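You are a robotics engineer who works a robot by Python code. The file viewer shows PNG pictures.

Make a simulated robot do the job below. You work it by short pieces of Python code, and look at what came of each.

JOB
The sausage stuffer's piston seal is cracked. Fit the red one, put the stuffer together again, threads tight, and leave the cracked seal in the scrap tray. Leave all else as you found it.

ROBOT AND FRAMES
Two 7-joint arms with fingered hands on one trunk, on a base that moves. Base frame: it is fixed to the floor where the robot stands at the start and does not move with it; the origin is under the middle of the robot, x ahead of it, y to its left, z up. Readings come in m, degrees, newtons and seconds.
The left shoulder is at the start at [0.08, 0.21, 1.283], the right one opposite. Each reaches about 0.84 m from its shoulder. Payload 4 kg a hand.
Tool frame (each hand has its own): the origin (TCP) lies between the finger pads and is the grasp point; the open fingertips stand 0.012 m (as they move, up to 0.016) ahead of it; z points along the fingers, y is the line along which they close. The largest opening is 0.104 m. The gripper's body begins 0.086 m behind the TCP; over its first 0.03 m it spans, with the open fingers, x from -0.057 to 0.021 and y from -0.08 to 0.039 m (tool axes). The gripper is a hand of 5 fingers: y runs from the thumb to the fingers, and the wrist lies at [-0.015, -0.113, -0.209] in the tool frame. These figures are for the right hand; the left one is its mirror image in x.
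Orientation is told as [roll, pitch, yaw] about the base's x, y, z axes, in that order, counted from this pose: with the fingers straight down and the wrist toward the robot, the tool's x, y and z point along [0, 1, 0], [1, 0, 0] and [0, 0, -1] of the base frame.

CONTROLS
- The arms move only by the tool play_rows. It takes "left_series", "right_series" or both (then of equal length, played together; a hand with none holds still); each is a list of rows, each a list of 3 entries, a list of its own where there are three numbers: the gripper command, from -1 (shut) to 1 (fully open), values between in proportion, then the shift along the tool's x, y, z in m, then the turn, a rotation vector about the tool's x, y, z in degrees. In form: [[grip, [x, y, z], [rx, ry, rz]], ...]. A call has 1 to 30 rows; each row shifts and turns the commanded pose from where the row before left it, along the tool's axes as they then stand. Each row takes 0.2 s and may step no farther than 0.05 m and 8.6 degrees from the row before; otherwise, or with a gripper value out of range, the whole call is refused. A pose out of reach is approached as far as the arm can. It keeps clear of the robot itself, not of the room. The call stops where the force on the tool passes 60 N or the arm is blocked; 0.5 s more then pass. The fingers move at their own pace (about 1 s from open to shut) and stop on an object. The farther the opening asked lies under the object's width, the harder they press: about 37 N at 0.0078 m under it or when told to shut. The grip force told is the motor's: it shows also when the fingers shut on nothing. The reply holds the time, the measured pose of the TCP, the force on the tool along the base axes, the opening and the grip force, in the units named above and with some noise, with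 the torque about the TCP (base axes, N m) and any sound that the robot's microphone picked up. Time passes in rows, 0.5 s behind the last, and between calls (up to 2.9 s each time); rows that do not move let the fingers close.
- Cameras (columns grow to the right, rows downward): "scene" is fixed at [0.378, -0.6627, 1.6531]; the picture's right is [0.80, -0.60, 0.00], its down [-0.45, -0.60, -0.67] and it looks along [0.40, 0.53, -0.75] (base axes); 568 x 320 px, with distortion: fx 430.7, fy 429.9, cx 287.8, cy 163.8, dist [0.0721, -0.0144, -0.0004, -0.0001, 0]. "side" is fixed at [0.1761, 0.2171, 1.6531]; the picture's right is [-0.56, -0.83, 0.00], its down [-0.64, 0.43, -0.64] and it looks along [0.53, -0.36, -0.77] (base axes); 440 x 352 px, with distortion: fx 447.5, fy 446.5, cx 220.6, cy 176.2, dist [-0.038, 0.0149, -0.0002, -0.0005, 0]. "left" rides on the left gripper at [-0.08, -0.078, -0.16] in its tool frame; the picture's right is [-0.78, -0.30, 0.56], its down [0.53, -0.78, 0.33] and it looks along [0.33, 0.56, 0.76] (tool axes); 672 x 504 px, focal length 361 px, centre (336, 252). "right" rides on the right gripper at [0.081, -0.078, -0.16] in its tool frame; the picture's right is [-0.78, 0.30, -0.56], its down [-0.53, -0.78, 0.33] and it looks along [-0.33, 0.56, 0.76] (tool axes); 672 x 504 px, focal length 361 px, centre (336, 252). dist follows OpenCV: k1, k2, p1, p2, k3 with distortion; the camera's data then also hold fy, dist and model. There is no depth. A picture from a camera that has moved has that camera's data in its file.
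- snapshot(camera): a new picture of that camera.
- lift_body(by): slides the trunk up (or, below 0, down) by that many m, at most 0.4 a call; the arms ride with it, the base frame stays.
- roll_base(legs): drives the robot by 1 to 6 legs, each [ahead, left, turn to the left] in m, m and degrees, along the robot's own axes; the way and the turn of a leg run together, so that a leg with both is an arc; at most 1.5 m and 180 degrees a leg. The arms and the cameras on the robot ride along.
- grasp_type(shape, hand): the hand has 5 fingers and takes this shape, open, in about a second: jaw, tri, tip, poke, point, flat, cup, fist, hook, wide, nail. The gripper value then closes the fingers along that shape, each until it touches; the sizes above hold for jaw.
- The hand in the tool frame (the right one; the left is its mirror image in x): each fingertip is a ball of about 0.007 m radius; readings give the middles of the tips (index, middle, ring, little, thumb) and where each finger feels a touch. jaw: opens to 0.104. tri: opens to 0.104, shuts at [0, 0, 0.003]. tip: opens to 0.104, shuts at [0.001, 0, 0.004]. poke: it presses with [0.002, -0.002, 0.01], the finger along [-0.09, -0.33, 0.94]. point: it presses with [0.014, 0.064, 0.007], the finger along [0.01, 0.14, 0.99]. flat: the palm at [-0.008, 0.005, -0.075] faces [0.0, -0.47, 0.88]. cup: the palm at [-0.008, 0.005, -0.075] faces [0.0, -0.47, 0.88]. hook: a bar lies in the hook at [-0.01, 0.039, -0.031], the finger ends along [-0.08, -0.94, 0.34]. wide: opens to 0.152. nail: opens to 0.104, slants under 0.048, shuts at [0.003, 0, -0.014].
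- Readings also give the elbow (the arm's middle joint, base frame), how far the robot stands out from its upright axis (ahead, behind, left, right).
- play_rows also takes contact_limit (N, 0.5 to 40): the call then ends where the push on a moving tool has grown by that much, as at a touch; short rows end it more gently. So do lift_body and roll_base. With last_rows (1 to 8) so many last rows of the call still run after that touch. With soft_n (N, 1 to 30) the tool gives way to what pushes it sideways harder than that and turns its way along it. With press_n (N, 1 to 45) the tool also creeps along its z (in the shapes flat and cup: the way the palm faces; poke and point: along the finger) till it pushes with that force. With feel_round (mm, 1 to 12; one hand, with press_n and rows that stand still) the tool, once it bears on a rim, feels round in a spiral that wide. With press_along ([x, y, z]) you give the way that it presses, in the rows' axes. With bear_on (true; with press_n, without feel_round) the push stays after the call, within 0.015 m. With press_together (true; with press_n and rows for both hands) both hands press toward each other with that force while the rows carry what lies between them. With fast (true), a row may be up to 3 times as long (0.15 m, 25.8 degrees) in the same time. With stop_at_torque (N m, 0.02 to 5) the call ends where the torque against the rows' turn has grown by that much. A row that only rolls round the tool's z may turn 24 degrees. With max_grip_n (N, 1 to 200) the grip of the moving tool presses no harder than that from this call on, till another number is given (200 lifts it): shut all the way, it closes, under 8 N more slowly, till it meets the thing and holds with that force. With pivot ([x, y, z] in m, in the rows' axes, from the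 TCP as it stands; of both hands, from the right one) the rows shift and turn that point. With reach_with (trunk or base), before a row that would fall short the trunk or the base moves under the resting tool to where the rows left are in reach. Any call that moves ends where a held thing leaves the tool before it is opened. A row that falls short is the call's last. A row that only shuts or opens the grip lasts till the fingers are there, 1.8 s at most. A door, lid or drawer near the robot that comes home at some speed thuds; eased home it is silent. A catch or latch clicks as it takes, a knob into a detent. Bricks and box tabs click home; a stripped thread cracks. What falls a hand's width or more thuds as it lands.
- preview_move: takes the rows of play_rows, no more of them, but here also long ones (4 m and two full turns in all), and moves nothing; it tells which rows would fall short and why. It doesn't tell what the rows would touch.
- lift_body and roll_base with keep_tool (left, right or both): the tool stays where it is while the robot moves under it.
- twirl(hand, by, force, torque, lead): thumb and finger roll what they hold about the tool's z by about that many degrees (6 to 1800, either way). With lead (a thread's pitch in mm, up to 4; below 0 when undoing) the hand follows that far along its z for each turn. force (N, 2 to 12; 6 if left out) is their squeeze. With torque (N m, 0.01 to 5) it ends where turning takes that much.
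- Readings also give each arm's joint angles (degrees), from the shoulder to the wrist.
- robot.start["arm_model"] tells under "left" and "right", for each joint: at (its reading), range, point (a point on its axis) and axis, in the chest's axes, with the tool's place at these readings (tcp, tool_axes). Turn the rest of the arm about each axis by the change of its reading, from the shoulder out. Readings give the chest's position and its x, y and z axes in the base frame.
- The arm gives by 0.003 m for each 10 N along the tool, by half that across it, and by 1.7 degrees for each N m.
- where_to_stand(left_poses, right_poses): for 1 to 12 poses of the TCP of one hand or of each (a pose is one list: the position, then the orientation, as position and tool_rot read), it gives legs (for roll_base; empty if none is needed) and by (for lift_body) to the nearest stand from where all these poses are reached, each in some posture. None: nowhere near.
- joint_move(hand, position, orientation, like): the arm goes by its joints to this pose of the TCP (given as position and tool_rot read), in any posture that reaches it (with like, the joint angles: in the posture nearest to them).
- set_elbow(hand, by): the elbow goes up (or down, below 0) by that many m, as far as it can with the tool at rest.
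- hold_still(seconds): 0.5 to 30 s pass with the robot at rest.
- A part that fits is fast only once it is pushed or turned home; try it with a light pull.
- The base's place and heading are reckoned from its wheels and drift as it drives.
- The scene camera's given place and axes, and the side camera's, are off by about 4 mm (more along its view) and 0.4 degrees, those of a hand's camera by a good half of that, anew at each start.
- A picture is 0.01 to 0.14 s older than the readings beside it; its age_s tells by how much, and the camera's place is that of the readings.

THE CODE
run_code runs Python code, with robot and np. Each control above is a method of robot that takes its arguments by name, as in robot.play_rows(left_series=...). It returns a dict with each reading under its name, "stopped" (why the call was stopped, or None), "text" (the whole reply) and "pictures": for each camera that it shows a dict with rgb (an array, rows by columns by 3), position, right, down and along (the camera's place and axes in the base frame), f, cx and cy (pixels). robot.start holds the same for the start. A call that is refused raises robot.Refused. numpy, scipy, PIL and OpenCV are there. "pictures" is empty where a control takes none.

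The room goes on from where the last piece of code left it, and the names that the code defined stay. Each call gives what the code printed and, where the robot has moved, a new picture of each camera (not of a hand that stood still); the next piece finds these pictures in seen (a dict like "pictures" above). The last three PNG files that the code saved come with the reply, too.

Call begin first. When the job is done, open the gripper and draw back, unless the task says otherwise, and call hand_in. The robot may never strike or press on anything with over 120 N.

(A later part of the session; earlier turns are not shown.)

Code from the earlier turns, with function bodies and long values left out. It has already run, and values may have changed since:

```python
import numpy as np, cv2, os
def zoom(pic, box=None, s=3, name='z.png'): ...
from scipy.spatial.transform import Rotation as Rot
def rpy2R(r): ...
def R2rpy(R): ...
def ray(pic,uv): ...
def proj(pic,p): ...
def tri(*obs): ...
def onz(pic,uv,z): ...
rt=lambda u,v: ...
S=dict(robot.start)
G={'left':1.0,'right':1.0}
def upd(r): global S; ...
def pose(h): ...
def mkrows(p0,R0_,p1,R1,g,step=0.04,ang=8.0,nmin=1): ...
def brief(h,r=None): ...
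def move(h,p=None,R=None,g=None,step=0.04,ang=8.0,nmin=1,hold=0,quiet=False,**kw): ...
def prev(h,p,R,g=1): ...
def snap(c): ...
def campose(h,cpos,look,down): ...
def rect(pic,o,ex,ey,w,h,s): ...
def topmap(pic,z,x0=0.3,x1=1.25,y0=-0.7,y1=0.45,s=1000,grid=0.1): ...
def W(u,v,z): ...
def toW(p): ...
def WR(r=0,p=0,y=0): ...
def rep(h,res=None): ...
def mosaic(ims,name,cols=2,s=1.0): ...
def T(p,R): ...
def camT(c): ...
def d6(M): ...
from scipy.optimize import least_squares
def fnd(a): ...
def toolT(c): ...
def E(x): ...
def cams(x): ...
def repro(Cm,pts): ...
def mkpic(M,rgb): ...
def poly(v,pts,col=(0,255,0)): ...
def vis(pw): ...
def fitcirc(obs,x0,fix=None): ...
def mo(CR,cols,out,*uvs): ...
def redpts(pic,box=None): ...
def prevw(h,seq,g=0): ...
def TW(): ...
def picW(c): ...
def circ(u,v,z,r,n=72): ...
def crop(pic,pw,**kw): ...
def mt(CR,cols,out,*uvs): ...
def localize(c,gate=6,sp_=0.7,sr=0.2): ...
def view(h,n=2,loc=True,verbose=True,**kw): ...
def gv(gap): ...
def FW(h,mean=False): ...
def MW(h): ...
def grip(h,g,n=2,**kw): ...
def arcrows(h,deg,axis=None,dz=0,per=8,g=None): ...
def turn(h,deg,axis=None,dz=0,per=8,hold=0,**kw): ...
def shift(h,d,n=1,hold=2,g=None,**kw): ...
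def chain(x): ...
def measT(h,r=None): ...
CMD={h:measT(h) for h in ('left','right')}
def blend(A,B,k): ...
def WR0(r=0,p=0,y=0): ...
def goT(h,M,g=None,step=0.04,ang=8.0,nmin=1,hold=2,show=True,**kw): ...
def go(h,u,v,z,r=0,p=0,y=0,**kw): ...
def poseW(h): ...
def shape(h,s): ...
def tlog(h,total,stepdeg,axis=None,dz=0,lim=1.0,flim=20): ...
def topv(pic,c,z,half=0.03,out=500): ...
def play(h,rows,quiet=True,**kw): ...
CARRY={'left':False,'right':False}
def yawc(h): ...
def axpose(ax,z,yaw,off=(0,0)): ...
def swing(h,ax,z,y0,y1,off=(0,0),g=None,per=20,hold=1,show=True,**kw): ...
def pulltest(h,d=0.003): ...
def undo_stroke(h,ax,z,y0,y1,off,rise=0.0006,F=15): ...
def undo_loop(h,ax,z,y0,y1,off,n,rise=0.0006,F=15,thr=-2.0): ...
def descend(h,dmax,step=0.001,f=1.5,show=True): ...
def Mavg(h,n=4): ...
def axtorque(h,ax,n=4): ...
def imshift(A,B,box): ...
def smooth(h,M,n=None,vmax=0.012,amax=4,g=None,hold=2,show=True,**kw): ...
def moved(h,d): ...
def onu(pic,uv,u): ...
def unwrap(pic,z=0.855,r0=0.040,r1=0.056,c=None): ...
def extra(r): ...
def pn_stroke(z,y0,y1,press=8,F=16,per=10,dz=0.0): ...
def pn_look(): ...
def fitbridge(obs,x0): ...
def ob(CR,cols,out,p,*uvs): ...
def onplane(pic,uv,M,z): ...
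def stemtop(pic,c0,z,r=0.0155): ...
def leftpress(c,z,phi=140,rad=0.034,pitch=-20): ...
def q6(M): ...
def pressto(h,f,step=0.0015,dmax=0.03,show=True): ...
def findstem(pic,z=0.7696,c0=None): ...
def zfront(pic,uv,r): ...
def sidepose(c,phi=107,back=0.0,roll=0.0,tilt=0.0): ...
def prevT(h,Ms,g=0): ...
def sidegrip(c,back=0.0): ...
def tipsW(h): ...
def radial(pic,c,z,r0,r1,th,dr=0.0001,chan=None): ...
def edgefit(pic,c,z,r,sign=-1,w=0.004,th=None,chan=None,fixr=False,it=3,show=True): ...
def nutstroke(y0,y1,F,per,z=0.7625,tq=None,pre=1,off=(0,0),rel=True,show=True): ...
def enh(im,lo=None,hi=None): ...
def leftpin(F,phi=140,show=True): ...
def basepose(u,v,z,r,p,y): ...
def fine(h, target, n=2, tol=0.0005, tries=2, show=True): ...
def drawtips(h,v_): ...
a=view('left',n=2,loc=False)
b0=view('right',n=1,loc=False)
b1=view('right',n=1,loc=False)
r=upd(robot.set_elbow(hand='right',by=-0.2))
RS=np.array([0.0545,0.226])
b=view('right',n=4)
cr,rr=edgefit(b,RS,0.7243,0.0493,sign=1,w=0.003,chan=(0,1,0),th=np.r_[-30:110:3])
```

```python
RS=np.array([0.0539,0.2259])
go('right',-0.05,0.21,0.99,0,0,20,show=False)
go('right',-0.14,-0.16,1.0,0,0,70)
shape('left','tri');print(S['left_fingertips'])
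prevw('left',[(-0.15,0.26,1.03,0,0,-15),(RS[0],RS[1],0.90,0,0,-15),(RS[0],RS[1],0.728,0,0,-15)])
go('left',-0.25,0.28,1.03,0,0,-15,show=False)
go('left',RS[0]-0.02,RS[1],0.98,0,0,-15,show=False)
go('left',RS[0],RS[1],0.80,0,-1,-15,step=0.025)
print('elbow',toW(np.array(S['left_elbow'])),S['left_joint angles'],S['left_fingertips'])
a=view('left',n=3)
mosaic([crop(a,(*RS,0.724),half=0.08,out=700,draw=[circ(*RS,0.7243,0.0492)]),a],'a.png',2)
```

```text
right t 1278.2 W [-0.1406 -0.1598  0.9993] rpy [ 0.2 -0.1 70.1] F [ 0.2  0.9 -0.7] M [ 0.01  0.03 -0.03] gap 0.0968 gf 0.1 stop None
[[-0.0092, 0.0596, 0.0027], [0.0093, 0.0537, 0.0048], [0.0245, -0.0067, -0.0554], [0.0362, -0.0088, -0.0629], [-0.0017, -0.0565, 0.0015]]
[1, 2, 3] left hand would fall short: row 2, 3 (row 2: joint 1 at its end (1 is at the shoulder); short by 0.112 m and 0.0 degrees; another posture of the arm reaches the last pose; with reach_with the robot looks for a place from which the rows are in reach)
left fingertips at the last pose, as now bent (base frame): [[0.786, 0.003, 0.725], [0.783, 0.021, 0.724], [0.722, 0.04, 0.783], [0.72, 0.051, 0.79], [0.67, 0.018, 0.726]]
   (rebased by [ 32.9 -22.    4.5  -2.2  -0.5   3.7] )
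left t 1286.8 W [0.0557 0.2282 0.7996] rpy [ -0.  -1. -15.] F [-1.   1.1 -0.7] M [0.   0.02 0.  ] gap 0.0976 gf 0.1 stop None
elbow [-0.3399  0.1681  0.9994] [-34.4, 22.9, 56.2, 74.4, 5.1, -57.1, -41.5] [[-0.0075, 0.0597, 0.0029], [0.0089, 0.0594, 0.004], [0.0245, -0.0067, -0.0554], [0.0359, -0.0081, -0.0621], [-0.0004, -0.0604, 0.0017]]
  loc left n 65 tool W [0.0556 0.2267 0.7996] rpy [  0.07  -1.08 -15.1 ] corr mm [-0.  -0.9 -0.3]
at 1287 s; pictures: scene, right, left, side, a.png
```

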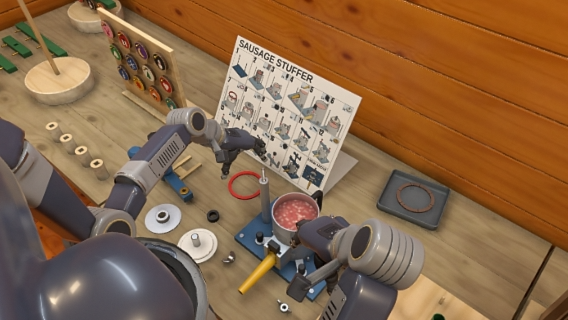

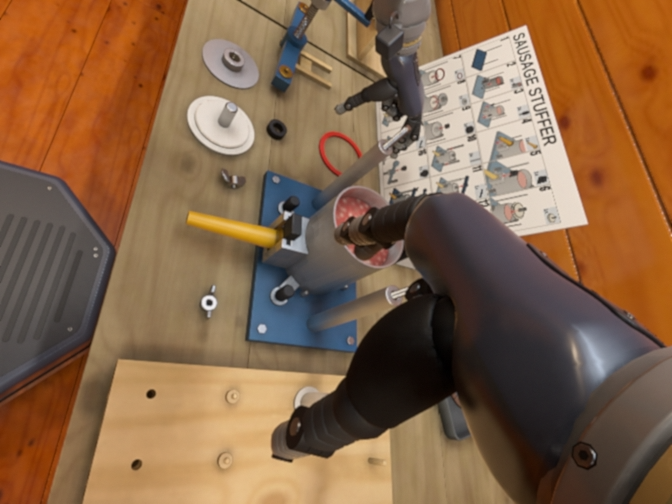

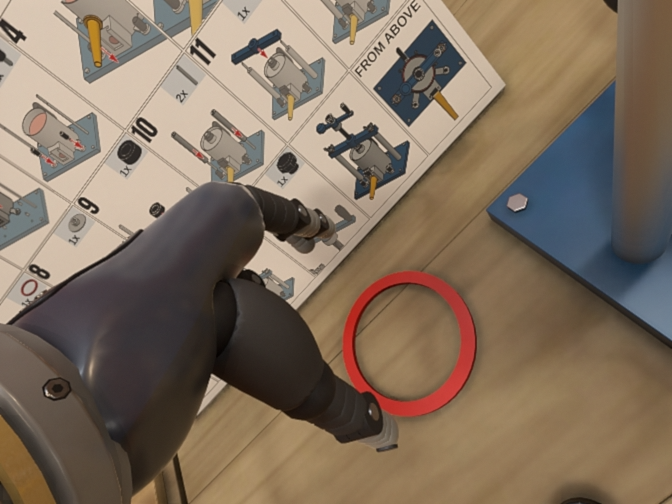

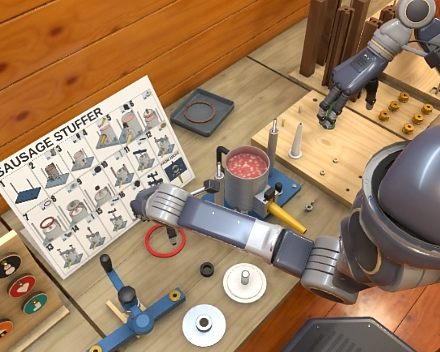

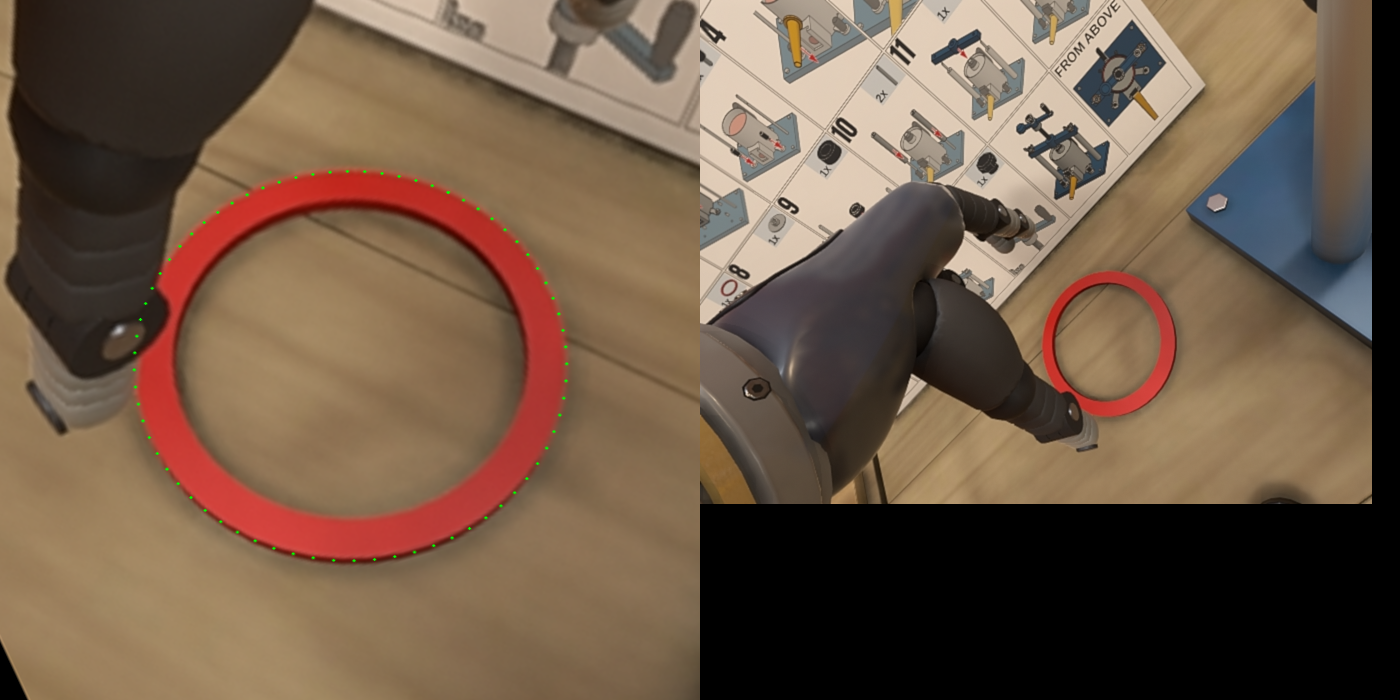

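```python
prevw('left',[(RS[0],RS[1],0.724,0,-1,-15)])
go('left',RS[0]-0.0005,RS[1]+0.0005,0.739,0,-1,-15,step=0.012)
a=fine('left',[RS[0],RS[1],0.738])
descend('left',0.014,step=0.0015,f=3)
QUIETL=False;rep('left',S);print(S['left_fingertips'])
a=view('left',n=2)
mosaic([crop(a,(*RS,0.724),half=0.075,out=800,draw=[circ(*RS,0.7243,0.0492)])],'a.png',1)
```

```text
[1] every row is in reach
left fingertips at the last pose, as now bent (base frame): [[0.786, 0.003, 0.723], [0.787, 0.02, 0.722], [0.721, 0.04, 0.779], [0.72, 0.051, 0.786], [0.668, 0.018, 0.721]]
left t 1290.6 W [0.0533 0.2271 0.7403] rpy [ -0.  -1. -15.] F [-0.7  0.5  0.2] M [ 0.   -0.04  0.  ] gap 0.0976 gf 0.0 stop None
  fine err mm [-0.8  0.1 -2.1] rpy [  0.09  -0.96 -14.89]
  fine err mm [-0.7 -0.   0.4] rpy [  0.15  -1.04 -14.87]
  fine err mm [ 0.9 -0.1  0.2] rpy [  0.03  -0.95 -14.92]
  z cmd 0.7360 meas 0.7362 [ 0.2 -0.   0.1]
  z cmd 0.7346 meas 0.7347 [ 0. -0. -0.]
  z cmd 0.7332 meas 0.7336 [ 0.1 -0.2  0. ]
  z cmd 0.7318 meas 0.7322 [ 0.4  0.3 -0.3]
  z cmd 0.7302 meas 0.7299 [-0.4 -0.   0.6]
  z cmd 0.7287 meas 0.7312 [-1.6 -0.   3.3]
  z cmd 0.7272 meas 0.7307 [-1.6  0.2  5.9]
left t 1299.1 W [0.0542 0.2271 0.7307] rpy [  0.2  -1.7 -14.9] F [-2.4  0.7  6.3] M [ 0.02 -0.21 -0.03] gap 0.097 gf 0.0 stop None
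   >> left_touch: [-, [0.0103, 0.0616, 0.0122], -, -, [-0.0004, -0.0602, 0.0079]]
[[-0.0075, 0.0597, 0.0029], [0.0089, 0.0585, 0.004], [0.0245, -0.0067, -0.0554], [0.0359, -0.0081, -0.0621], [0.0001, -0.0599, 0.0011]]
  loc left n 29 tool W [0.0541 0.2263 0.7302] rpy [  0.11  -1.43 -14.87] corr mm [-0.  -0.2 -0.7]
at 1299 s; pictures: scene, left, side, a.png
```

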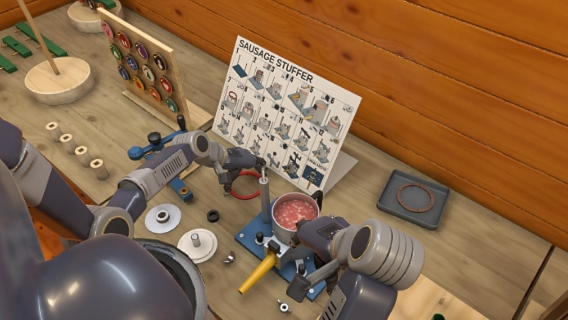

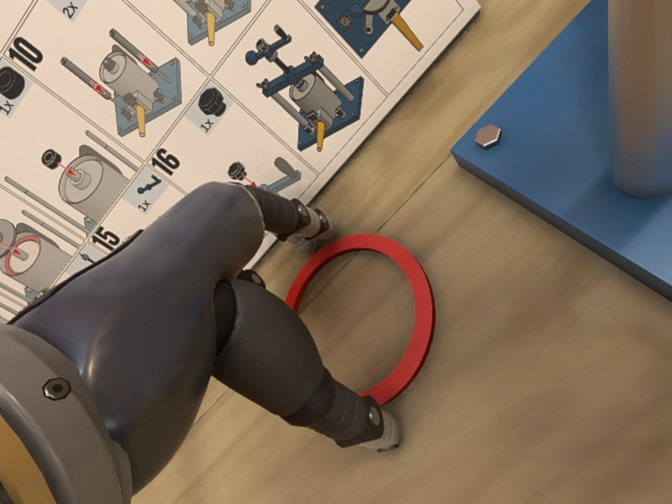

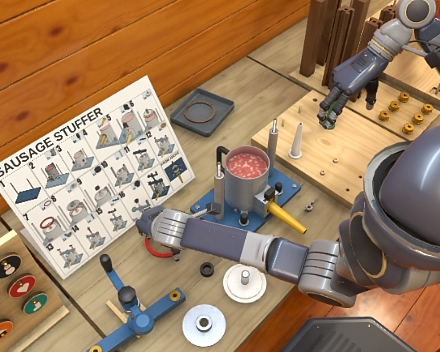

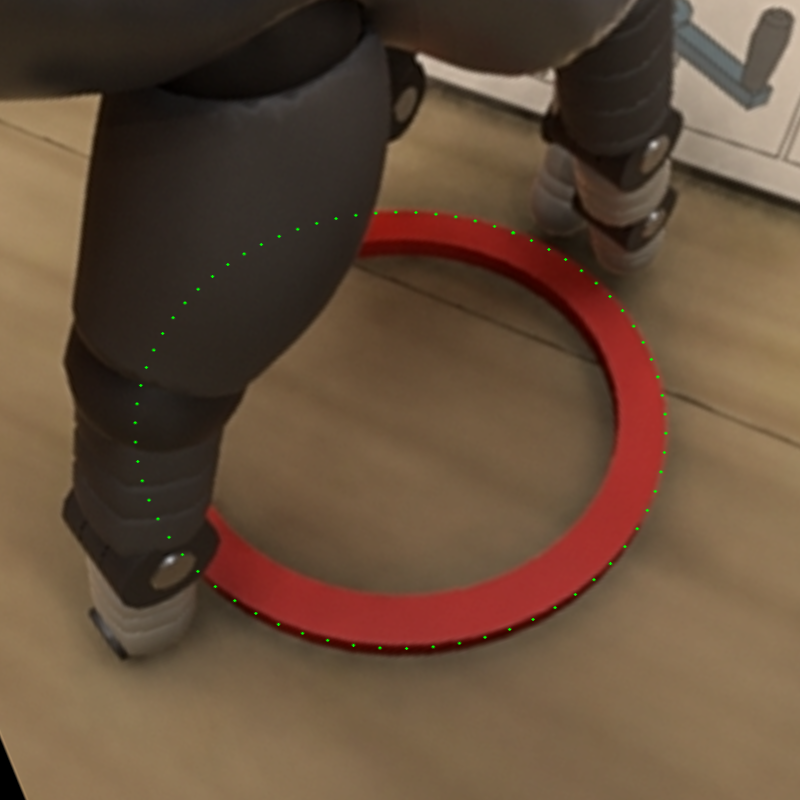

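```python
play('left',[[1,[0,0,0.0008],[0,2.5,0]]]+[[1,[0,0,0],[0,0,0]]]*2);rep('left',S)
r=play('left',[[gv(0.07),[0,0,0],[0,0,0]]]*6,max_grip_n=7);rep('left',r);print(S['left_fingertips'])
a0=view('left',n=2,verbose=False);RED_T0=a0['tool'].copy()
p,R=poseW('left');up=[float(x) for x in R.T@np.array([0,0,0.002])]
r=play('left',[[G['left'],up,[0,0,0]]]*8+[[G['left'],[0,0,0],[0,0,0]]]*2);rep('left',r);print(S['left_fingertips'])
a=view('left',n=2);b=view('right',n=2,verbose=False)
mosaic([crop(a0,(*RS,0.724),half=0.075,out=450),crop(a,(*RS,0.73),half=0.075,out=450),crop(b,(*RS,0.73),half=0.075,out=450)],'a.png',3)
```

```text
left t 1302.2 W [0.0547 0.226  0.7298] rpy [  2.3  -1.2 -14.9] F [-1.3 -0.   6.5] M [-0.03 -0.01 -0.02] gap 0.0938 gf 0.1 stop None
   >> left_touch: [-, [0.0046, 0.0624, 0.0109], -, -, [-0.0042, -0.0622, 0.0077]]
left t 1303.5 W [0.0546 0.2264 0.7313] rpy [  2.5  -1.4 -14.8] F [-1.3 -0.7  8.4] M [-0.01  0.07  0.05] gap 0.0902 gf 4.8 stop None
   >> left_touch: [[-0.0091, 0.0469, 0.0068], [0.0056, 0.051, 0.0103], -, -, [-0.0019, -0.0541, 0.0059]]
[[-0.009, 0.0521, 0.0038], [0.0095, 0.0518, 0.0042], [0.0241, -0.0071, -0.0608], [0.0359, -0.0068, -0.0664], [0.0, -0.0549, 0.0031]]
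left t 1305.7 W [0.0517 0.2272 0.7382] rpy [  2.3  -1.1 -14.9] F [-1.2  1.2  1.2] M [0.04 0.06 0.  ] gap 0.0807 gf 6.9 stop stopped in row 8 (left hand): the held thing left the tool; the commanded pose is now the measured one
   >> left_touch: [-, -, -, -, [-0.0024, -0.0442, 0.0133]]
   >> stopped in row 8 (left hand): the held thing left the tool; the commanded pose is now the measured one
[[-0.0081, 0.0426, 0.0053], [0.0092, 0.0454, 0.0047], [0.0254, -0.0035, -0.0648], [0.0373, -0.0059, -0.0704], [-0.0004, -0.039, 0.0051]]
  loc left n 28 tool W [0.0528 0.2257 0.7387] rpy [  2.31  -1.02 -14.98] corr mm [ 0.8 -0.6  0.4]
at 1306 s; pictures: scene, left, side, a.png
```

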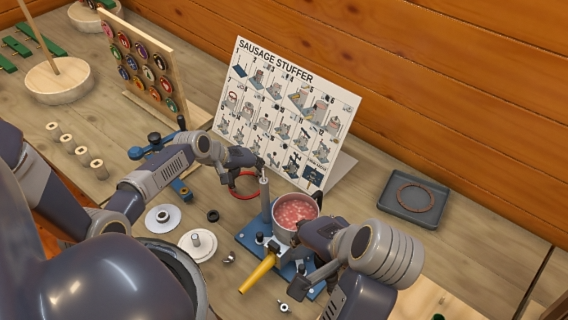

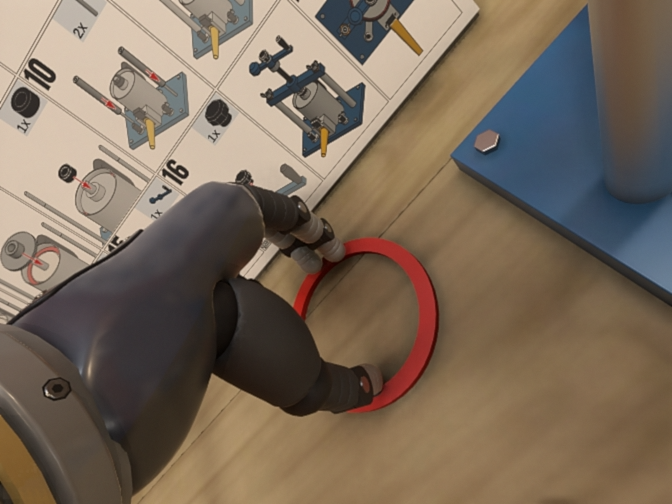

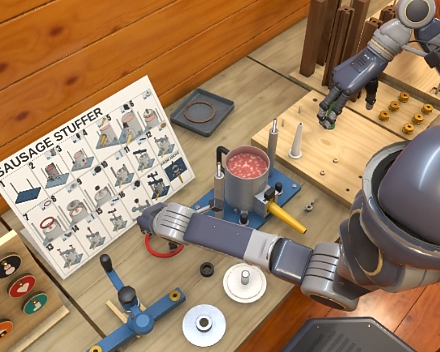

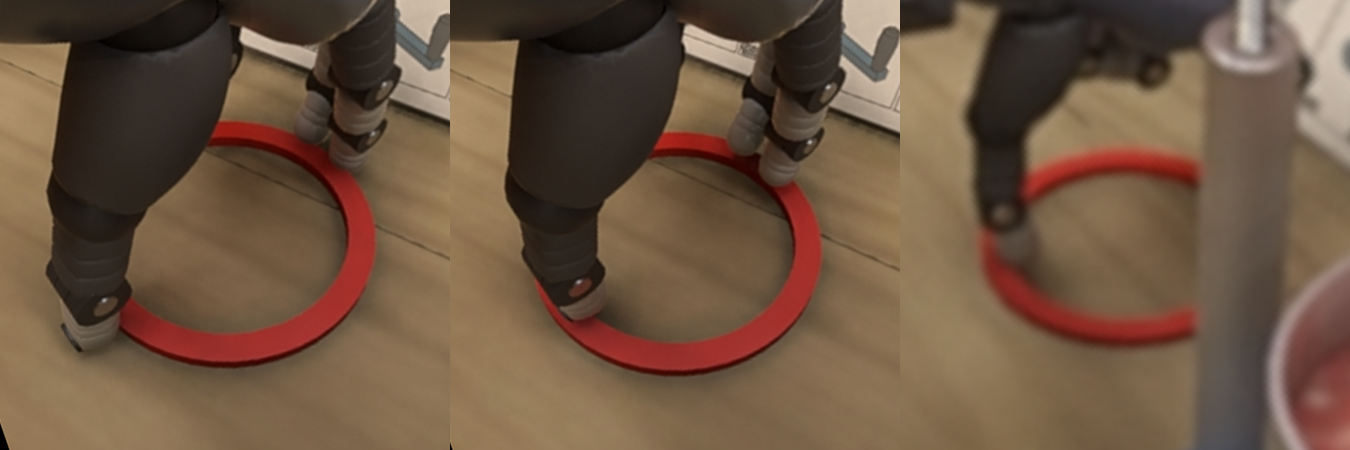

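```python
QUIETL=True
go('left',RS[0]-0.01,RS[1],0.775,0,0,-15,step=0.012,show=False)
shape('left','nail')
r=play('left',[[gv(0.02),[0,0,0],[0,0,0]]]*3);rep('left',r);print(S['left_fingertips'])
a=view('left',n=3)
cr,rr=edgefit(a,RS,0.7243,0.0493,sign=1,w=0.003,chan=(0,1,0),th=np.r_[-110:10:3])
go('right',-0.22,-0.05,0.90,0,-25,100,show=True)
b=view('right',n=3)
M=a['tool'];tp=M[:3,3]
mosaic([crop(a,tp+[0,0,0.01],half=0.07,out=650),crop(b,tp+[0,0,0.02],half=0.07,out=650)],'a.png',2)
```

```text
left t 1312.8 W [0.0445 0.2249 0.7755] rpy [  0.1  -0.1 -14.8] F [-1.2  1.5  0.2] M [-0.03 -0.    0.02] gap 0.0204 gf 0.0 stop None
[[-0.0026, 0.017, -0.0139], [0.0084, -0.0038, -0.0472], [0.0251, -0.0068, -0.0552], [0.0354, -0.0081, -0.0618], [-0.0021, -0.0178, -0.0156]]
  loc left n 45 tool W [0.0452 0.2241 0.7757] rpy [  0.02  -0.16 -14.9 ] corr mm [ 0.8  0.1 -0.1]
  edgefit c [0.0527 0.2268] r 0.0505 inliers 39 / 40 rms 0.2
right t 1314.9 W [-0.2186 -0.0497  0.8985] rpy [  0.2 -25.1 100.2] F [ 0.1 -1.1 -0.1] M [0.01 0.01 0.02] gap 0.0968 gf 0.1 stop None
  loc right n 3 tool W [-0.2193 -0.0495  0.8986] rpy [  0.23 -25.19  99.97] corr mm [0. 0. 0.]
at 1315 s; pictures: scene, right, left, side, a.png
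```

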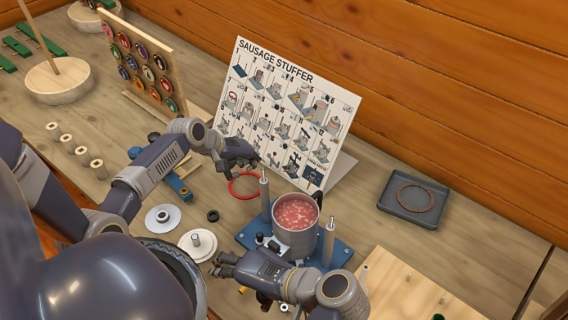

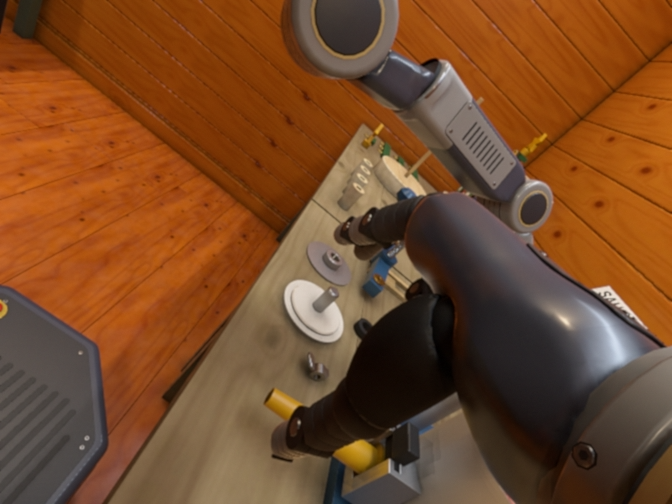

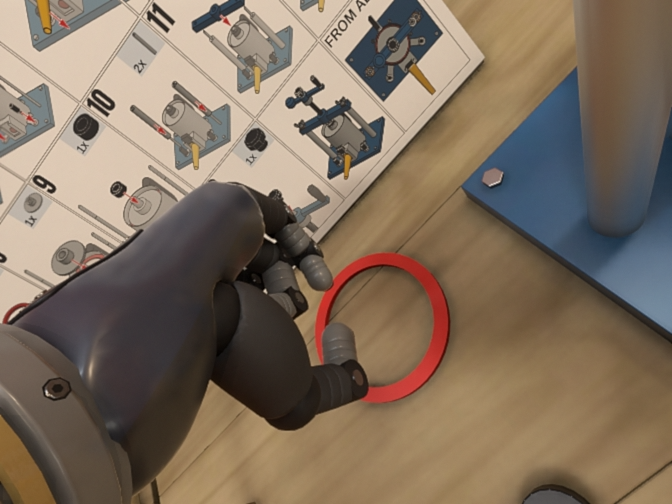

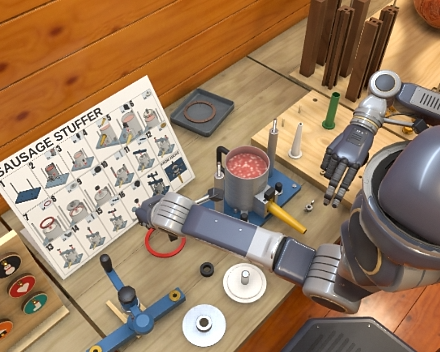

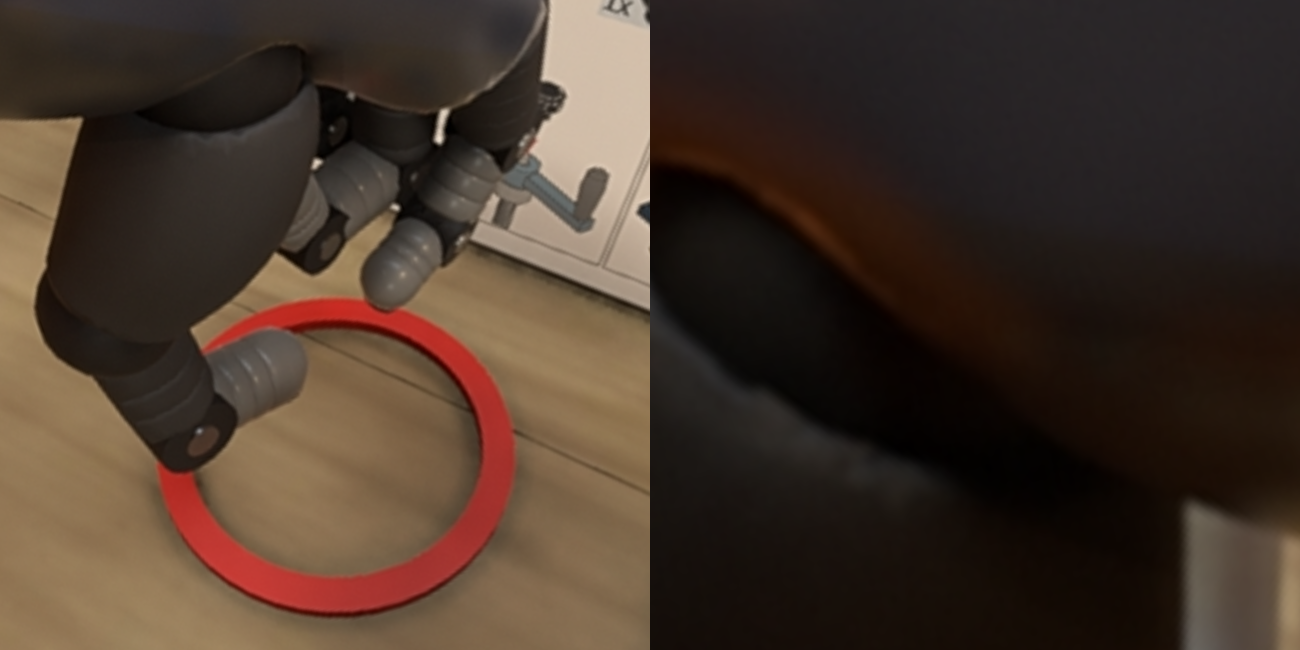

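```python
cr,_=edgefit(a,RS,0.7243,0.0492,sign=1,w=0.003,chan=(0,1,0),th=np.r_[-110:30:3],fixr=True)
cr2,_=edgefit(a,RS,0.7243,0.0406,sign=-1,w=0.003,chan=(0,1,0),th=np.r_[170:290:3],fixr=True)
RS=(cr+cr2)/2
go('right',-0.14,-0.16,1.0,0,0,70,show=False)
YW=-15;ey=np.array([np.cos(np.radians(YW)),np.sin(np.radians(YW))]);ex=np.array([-ey[1],ey[0]])
PIN=RS-0.0449*ey
TCPxy=PIN+0.0024*ex+0.0004*ey
go('left',TCPxy[0],TCPxy[1],0.728,0,0,YW,step=0.012)
a=fine('left',[TCPxy[0],TCPxy[1],0.7225])
print(tipsW('left').round(4)[[0,4]],PIN)
mosaic([crop(a,(*PIN,0.724),half=0.04,out=700,draw=[circ(*RS,0.7243,0.0492),circ(*RS,0.7243,0.0406)])],'a.png',1)
```

```text
edgefit c [0.0537 0.226 ] r 0.0492 inliers 37 / 47 rms 0.16
  edgefit c [0.054  0.2259] r 0.0406 inliers 36 / 40 rms 0.18
left t 1321.4 W [0.0121 0.2379 0.7288] rpy [  0.1  -0.1 -14.8] F [ 0.1 -0.2 -0.7] M [ 0.    0.   -0.01] gap 0.0204 gf 0.0 stop None
  fine err mm [-1.4  1.7 -6.6] rpy [  0.03  -0.06 -14.84]
[[ 0.0278  0.2311  0.7427]
 [-0.0057  0.2404  0.7444]] [0.0105 0.2376]
at 1322 s; pictures: scene, right, left, side, a.png
```

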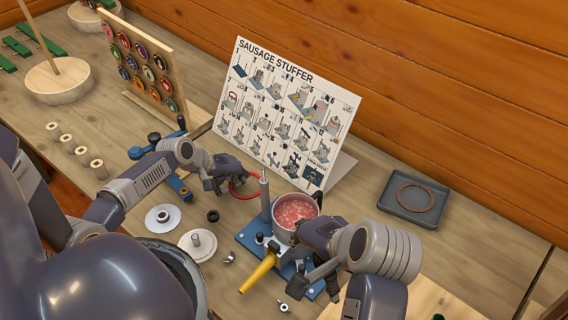

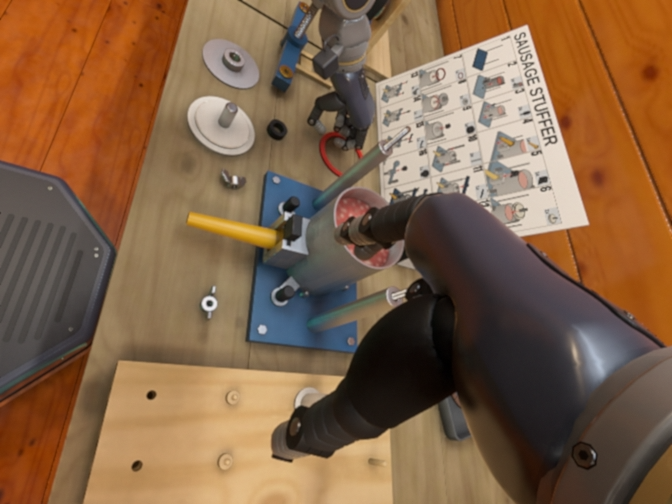

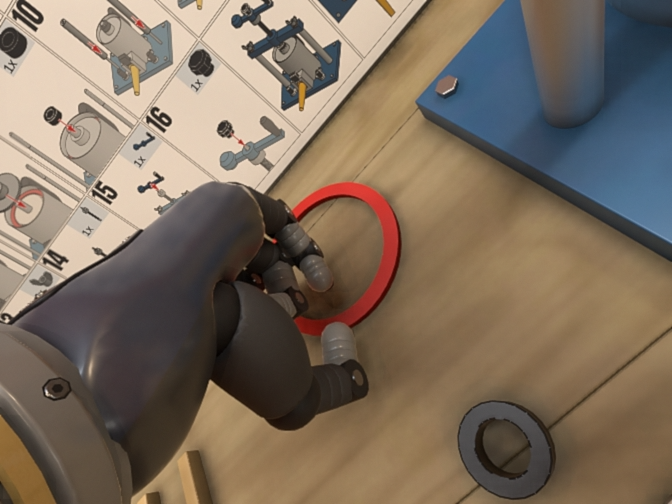

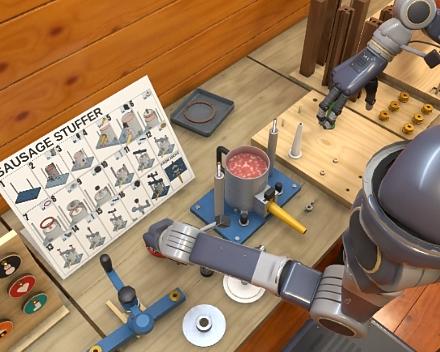

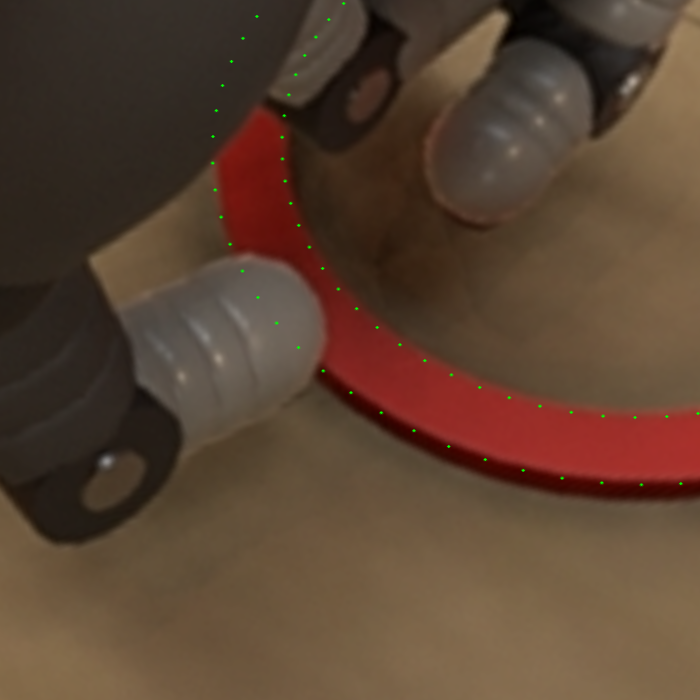

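```python
shift('left',[-0.0008,0.0012,-0.0105],n=3,hold=2)
print(tipsW('left').round(4)[[0,4]])
QUIETL=False
r=play('left',[[G['left'],[0,0,0],[0,0,0]]]*8,press_n=3);rep('left',r);print(tipsW('left').round(4)[[0,4]])
a0=view('left',n=1,verbose=False)
r=play('left',[[-1,[0,0,0],[0,0,0]]]*5,press_n=3,max_grip_n=5);rep('left',r);print(S['left_fingertips'])
a1=view('left',n=1,verbose=False);RED_T0=measT('left')
r=play('left',[[-1,[0,0,-0.008],[0,0,0]]]*3+[[-1,[0,0,0],[0,0,0]]]*2);rep('left',r);print(S['left_fingertips'])
a=view('left',n=2);b=view('right',n=2,verbose=False)
mosaic([crop(a0,(*PIN,0.724),half=0.04,out=600),crop(a1,(*PIN,0.724),half=0.04,out=600),crop(a,(*RS,0.74),half=0.075,out=600),crop(b,(*RS,0.74),half=0.075,out=600)],'a.png',2)
```

```text
left t 1324.6 W [0.0127 0.2408 0.7189] rpy [  0.1  -0.1 -14.9] F [0.4 0.1 0.3] M [-0.01  0.01  0.01] gap 0.0204 gf 0.2 stop None
[[ 0.0284  0.2339  0.7328]
 [-0.0051  0.2433  0.7345]]
left t 1326.4 W [0.012  0.2395 0.7122] rpy [  0.1  -0.3 -14.8] F [-0.4  0.3  3.3] M [-0.04  0.03  0.05] gap 0.0209 gf 0.0 stop None
   >> left_touch: [[-0.0063, 0.0134, -0.0061], -, -, -, [-0.0016, -0.017, -0.0071]]
[[ 0.0277  0.2326  0.7262]
 [-0.0058  0.242   0.7277]]
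left t 1328.8 W [0.0122 0.2388 0.7136] rpy [  0.1  -0.3 -14.8] F [ 1.5 -1.2  4. ] M [-0.02 -0.02  0.02] gap 0.0043 gf 4.5 stop None
   >> left_touch: [[-0.0026, 0.0048, -0.0078], -, -, -, [-0.0036, -0.0067, -0.0119]]
[[-0.0039, 0.007, -0.0136], [0.0098, -0.0039, -0.0556], [0.0255, -0.0067, -0.062], [0.0359, -0.0078, -0.0683], [-0.0017, -0.011, -0.0159]]
left t 1330.2 W [0.0122 0.2397 0.7361] rpy [  0.1  -0.2 -14.8] F [ 0.1  0.1 -0.7] M [-0.02  0.04  0.01] gap 0.0037 gf 5.0 stop None
   >> left_touch: [[-0.0002, 0.0021, -0.0088], -, -, -, [0.0002, -0.0063, -0.0087]]
[[-0.0042, 0.007, -0.0127], [0.0089, -0.003, -0.0567], [0.0251, -0.0061, -0.0643], [0.0359, -0.0069, -0.069], [-0.0017, -0.011, -0.0159]]
  loc left n 42 tool W [0.0131 0.2394 0.7362] rpy [ -0.02   0.07 -14.83] corr mm [ 0.5 -0.3 -0.3]
at 1331 s; pictures: scene, left, side, a.png
```

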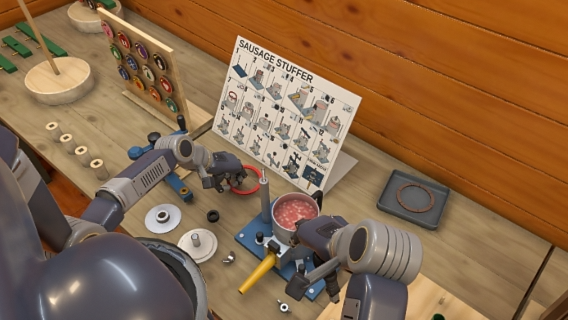

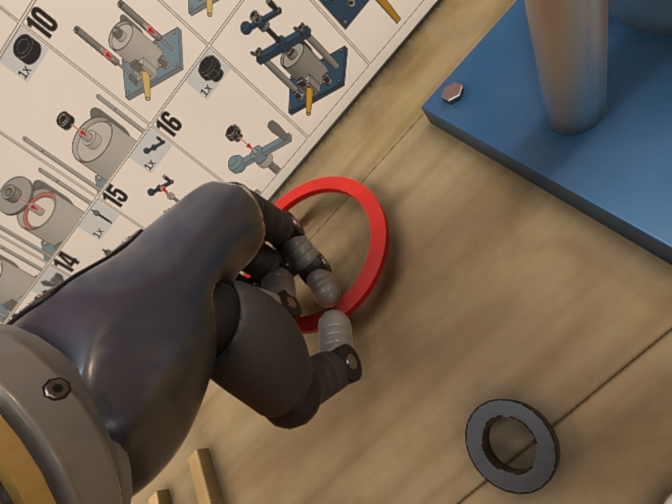

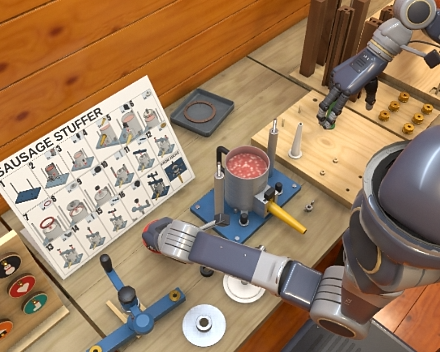

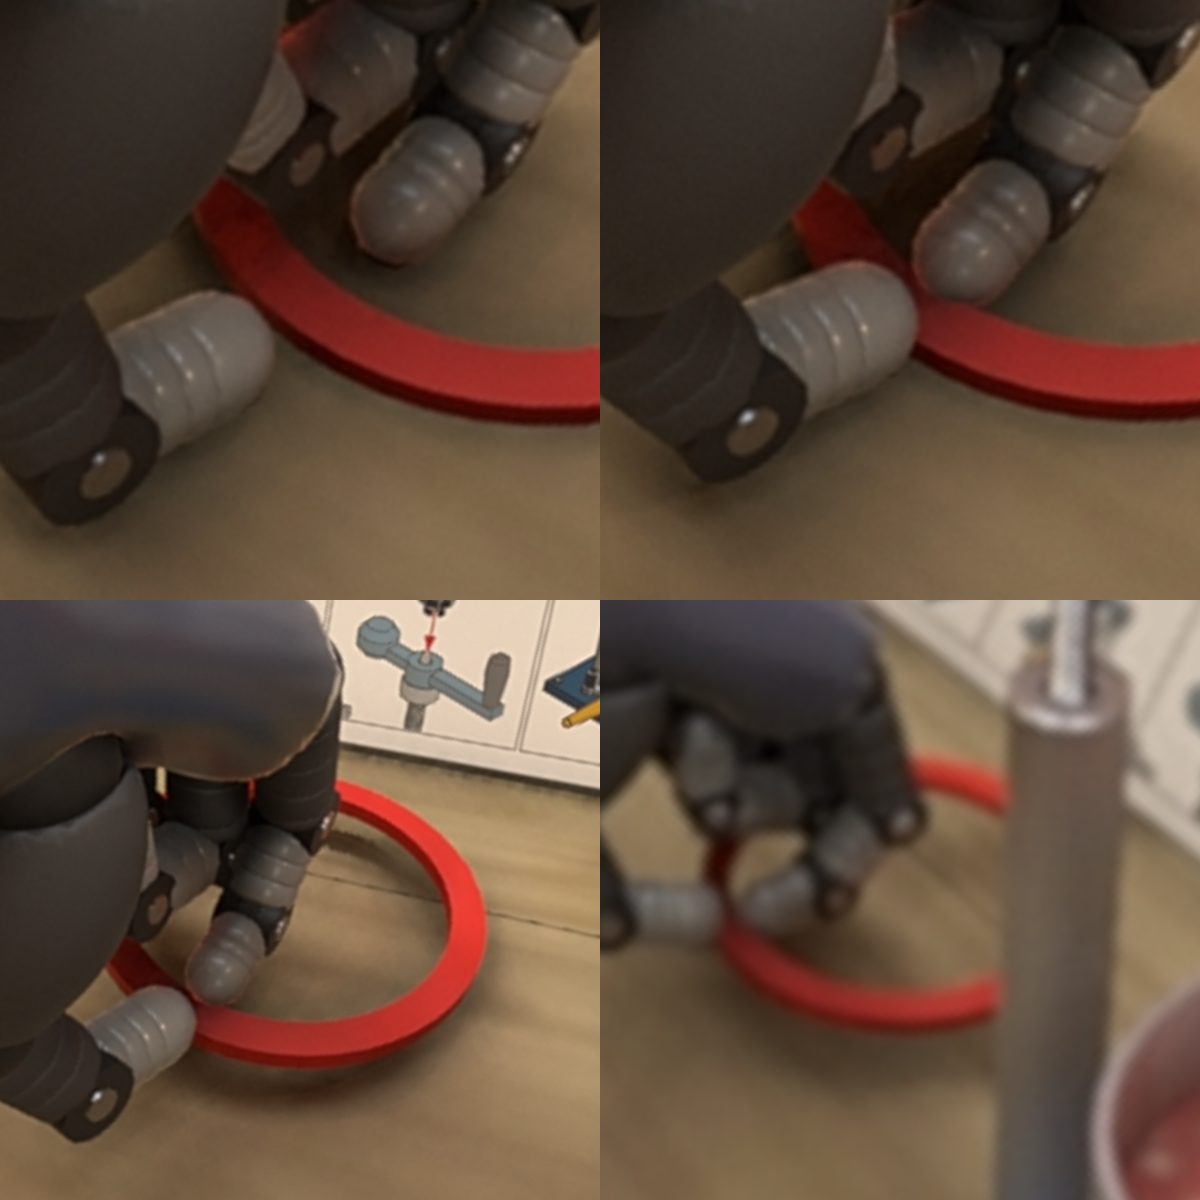

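```python
QUIETL=True;CARRY['left']=True
PB=np.array([-0.1642,0.1784])
smooth('left',moved('left',[0,0,0.06]),vmax=0.012)
tgt=PB-0.0449*ey+0.0024*ex
prevw('left',[(-0.06,0.22,0.796,0,0,YW),(-0.13,0.20,0.796,0,0,YW),(tgt[0],tgt[1],0.796,0,0,YW),(tgt[0],tgt[1],0.73,0,0,YW)])
print(S['left_joint angles'],toW(np.array(S['left_elbow'])))
```

```text
left t 1334.7 W [0.014 0.24  0.796] rpy [  0.1  -0.2 -14.8] F [-0.2  0.4 -0.5] M [ 0.03 -0.02  0.  ] gap 0.0035 gf 4.8 stop None
[1, 2, 3, 4] every row is in reach
left fingertips at the last pose, as now bent (base frame): [[0.484, -0.075, 0.744], [0.475, -0.062, 0.787], [0.474, -0.046, 0.794], [0.473, -0.034, 0.799], [0.466, -0.073, 0.745]]
[-36.1, 12.6, 52.7, 82.1, 11.1, -58.5, -36.7] [-0.3846  0.1959  0.9871]
at 1335 s; pictures: scene, left, side
```

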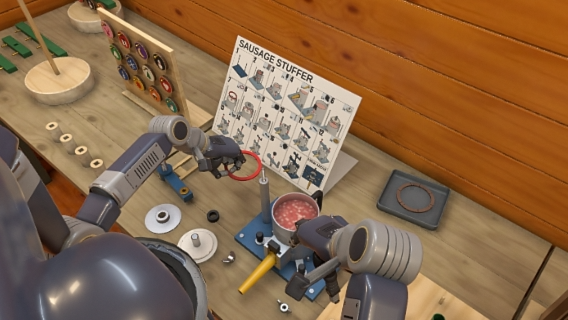

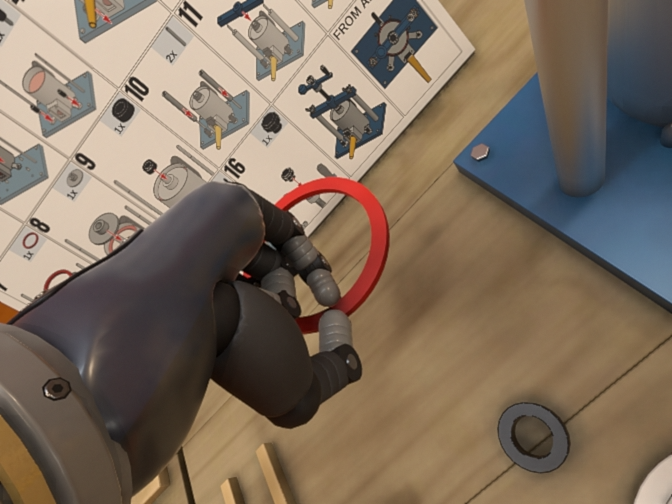

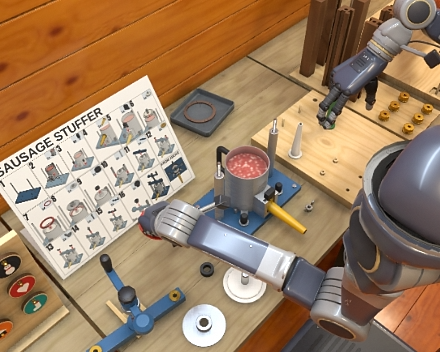

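```python
smooth('left',T([tgt[0],tgt[1],0.79],WR0(0,0,YW)),vmax=0.02)
go('right',-0.13,0.01,0.88,0,-20,70,g=gv(0.03),step=0.03)
a=view('left',n=3);b=view('right',n=3)
def redmask(pic):
    g=pic['rgb'].astype(float);return (g[...,0]>1.9*g[...,1])&(g[...,0]>1.9*g[...,2])&(g[...,0]>50)&(np.abs(g[...,1]-g[...,2])<0.12*g[...,0])
def ring3(x,r,dz,n=180):
    t=np.linspace(0,2*np.pi,n+1);P=np.stack([r*np.cos(t),r*np.sin(t),dz+0*t],1)
    return P@Rot.from_rotvec([x[3],x[4],0],degrees=True).as_matrix().T+x[:3]
from scipy.spatial import cKDTree
def fitring(pics,x0,near=0.075):
    obs=[]
    for pic in pics:
        m=redmask(pic).astype(np.uint8);m=cv2.morphologyEx(m,cv2.MORPH_OPEN,np.ones((2,2),np.uint8)) if False else m
        cs,_=cv2.findContours(m,cv2.RETR_LIST,cv2.CHAIN_APPROX_NONE);P=np.concatenate([c_[:,0] for c_ in cs if len(c_)>30]).astype(float)
        d=cKDTree(proj(pic,ring3(np.array(x0),0.045,0))).query(P)[0];obs.append((pic,P[d<25]))
    def f(y):
        x=np.r_[y[:3]/1000,y[3:]];o=[]
        for pic,P in obs:
            c_=proj(pic,x[None,:3]).ravel()
            Q=[]
            for r,sg in ((0.0492,1),(0.0406,-1)):
                A=ring3(x,r,0.002,720);B=ring3(x,r,-0.002,720);rad=A-x[:3];tow=(pic['position']-x[:3]);facing=(rad[:,:2]@tow[:2])*sg>0
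                Q.append(proj(pic,np.where(facing[:,None],B,A)))
            o.append(cKDTree(np.concatenate(Q)).query(P)[0])
        return np.concatenate(o)
    y=np.r_[np.array(x0[:3])*1000,x0[3:]]
    for fs in (6,2,1):
        q=least_squares(f,y,loss='cauchy',f_scale=fs,jac=lambda y:np.array([(f(y+0.1*e)-f(y-0.1*e))/0.2 for e in np.eye(5)]).T,max_nfev=30);y=q.x
    print('ring',y.round(1),'inl',(q.fun<1.2).sum(),len(q.fun));return np.r_[y[:3]/1000,y[3:]]
X=fitring([a,b],[PB[0],PB[1],0.80,0,-5])
dr=[ring3(X,0.0492,0.002,60),ring3(X,0.0406,0.002,60),circ(*PB,0.732,0.0392),circ(*PB,0.769,0.0088)]
mosaic([crop(v_,(*PB,0.765),half=0.085,out=650,draw=dr) for v_ in (a,b)],'a.png',2)
```

```text
(rebased by [ 3.2 -1.3  0.2  0.2 -0.2  0.3] )
left t 1340.8 W [-0.2074  0.1958  0.7898] rpy [ -0.2   0.2 -15.3] F [-0.5 -0.7  0.3] M [ 0.    0.   -0.03] gap 0.0035 gf 5.5 stop None
right t 1343.6 W [-0.1304  0.0098  0.8807] rpy [ -0.2 -19.9  70.3] F [ 0.4 -0.7 -0.3] M [0.04 0.01 0.01] gap 0.0292 gf 0.0 stop None
  loc left n 89 tool W [-0.2073  0.1947  0.79  ] rpy [ -0.29   0.26 -15.36] corr mm [ 0.2 -0.5  0.1]
  loc right n 76 tool W [-0.1295  0.0105  0.8808] rpy [ -0.1  -19.78  70.15] corr mm [ 0.1  0.5 -0.2]
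ring [-166.6  184.1  796.1    7.8    0.1] inl 555 948
at 1344 s; pictures: scene, right, left, side, a.png
```

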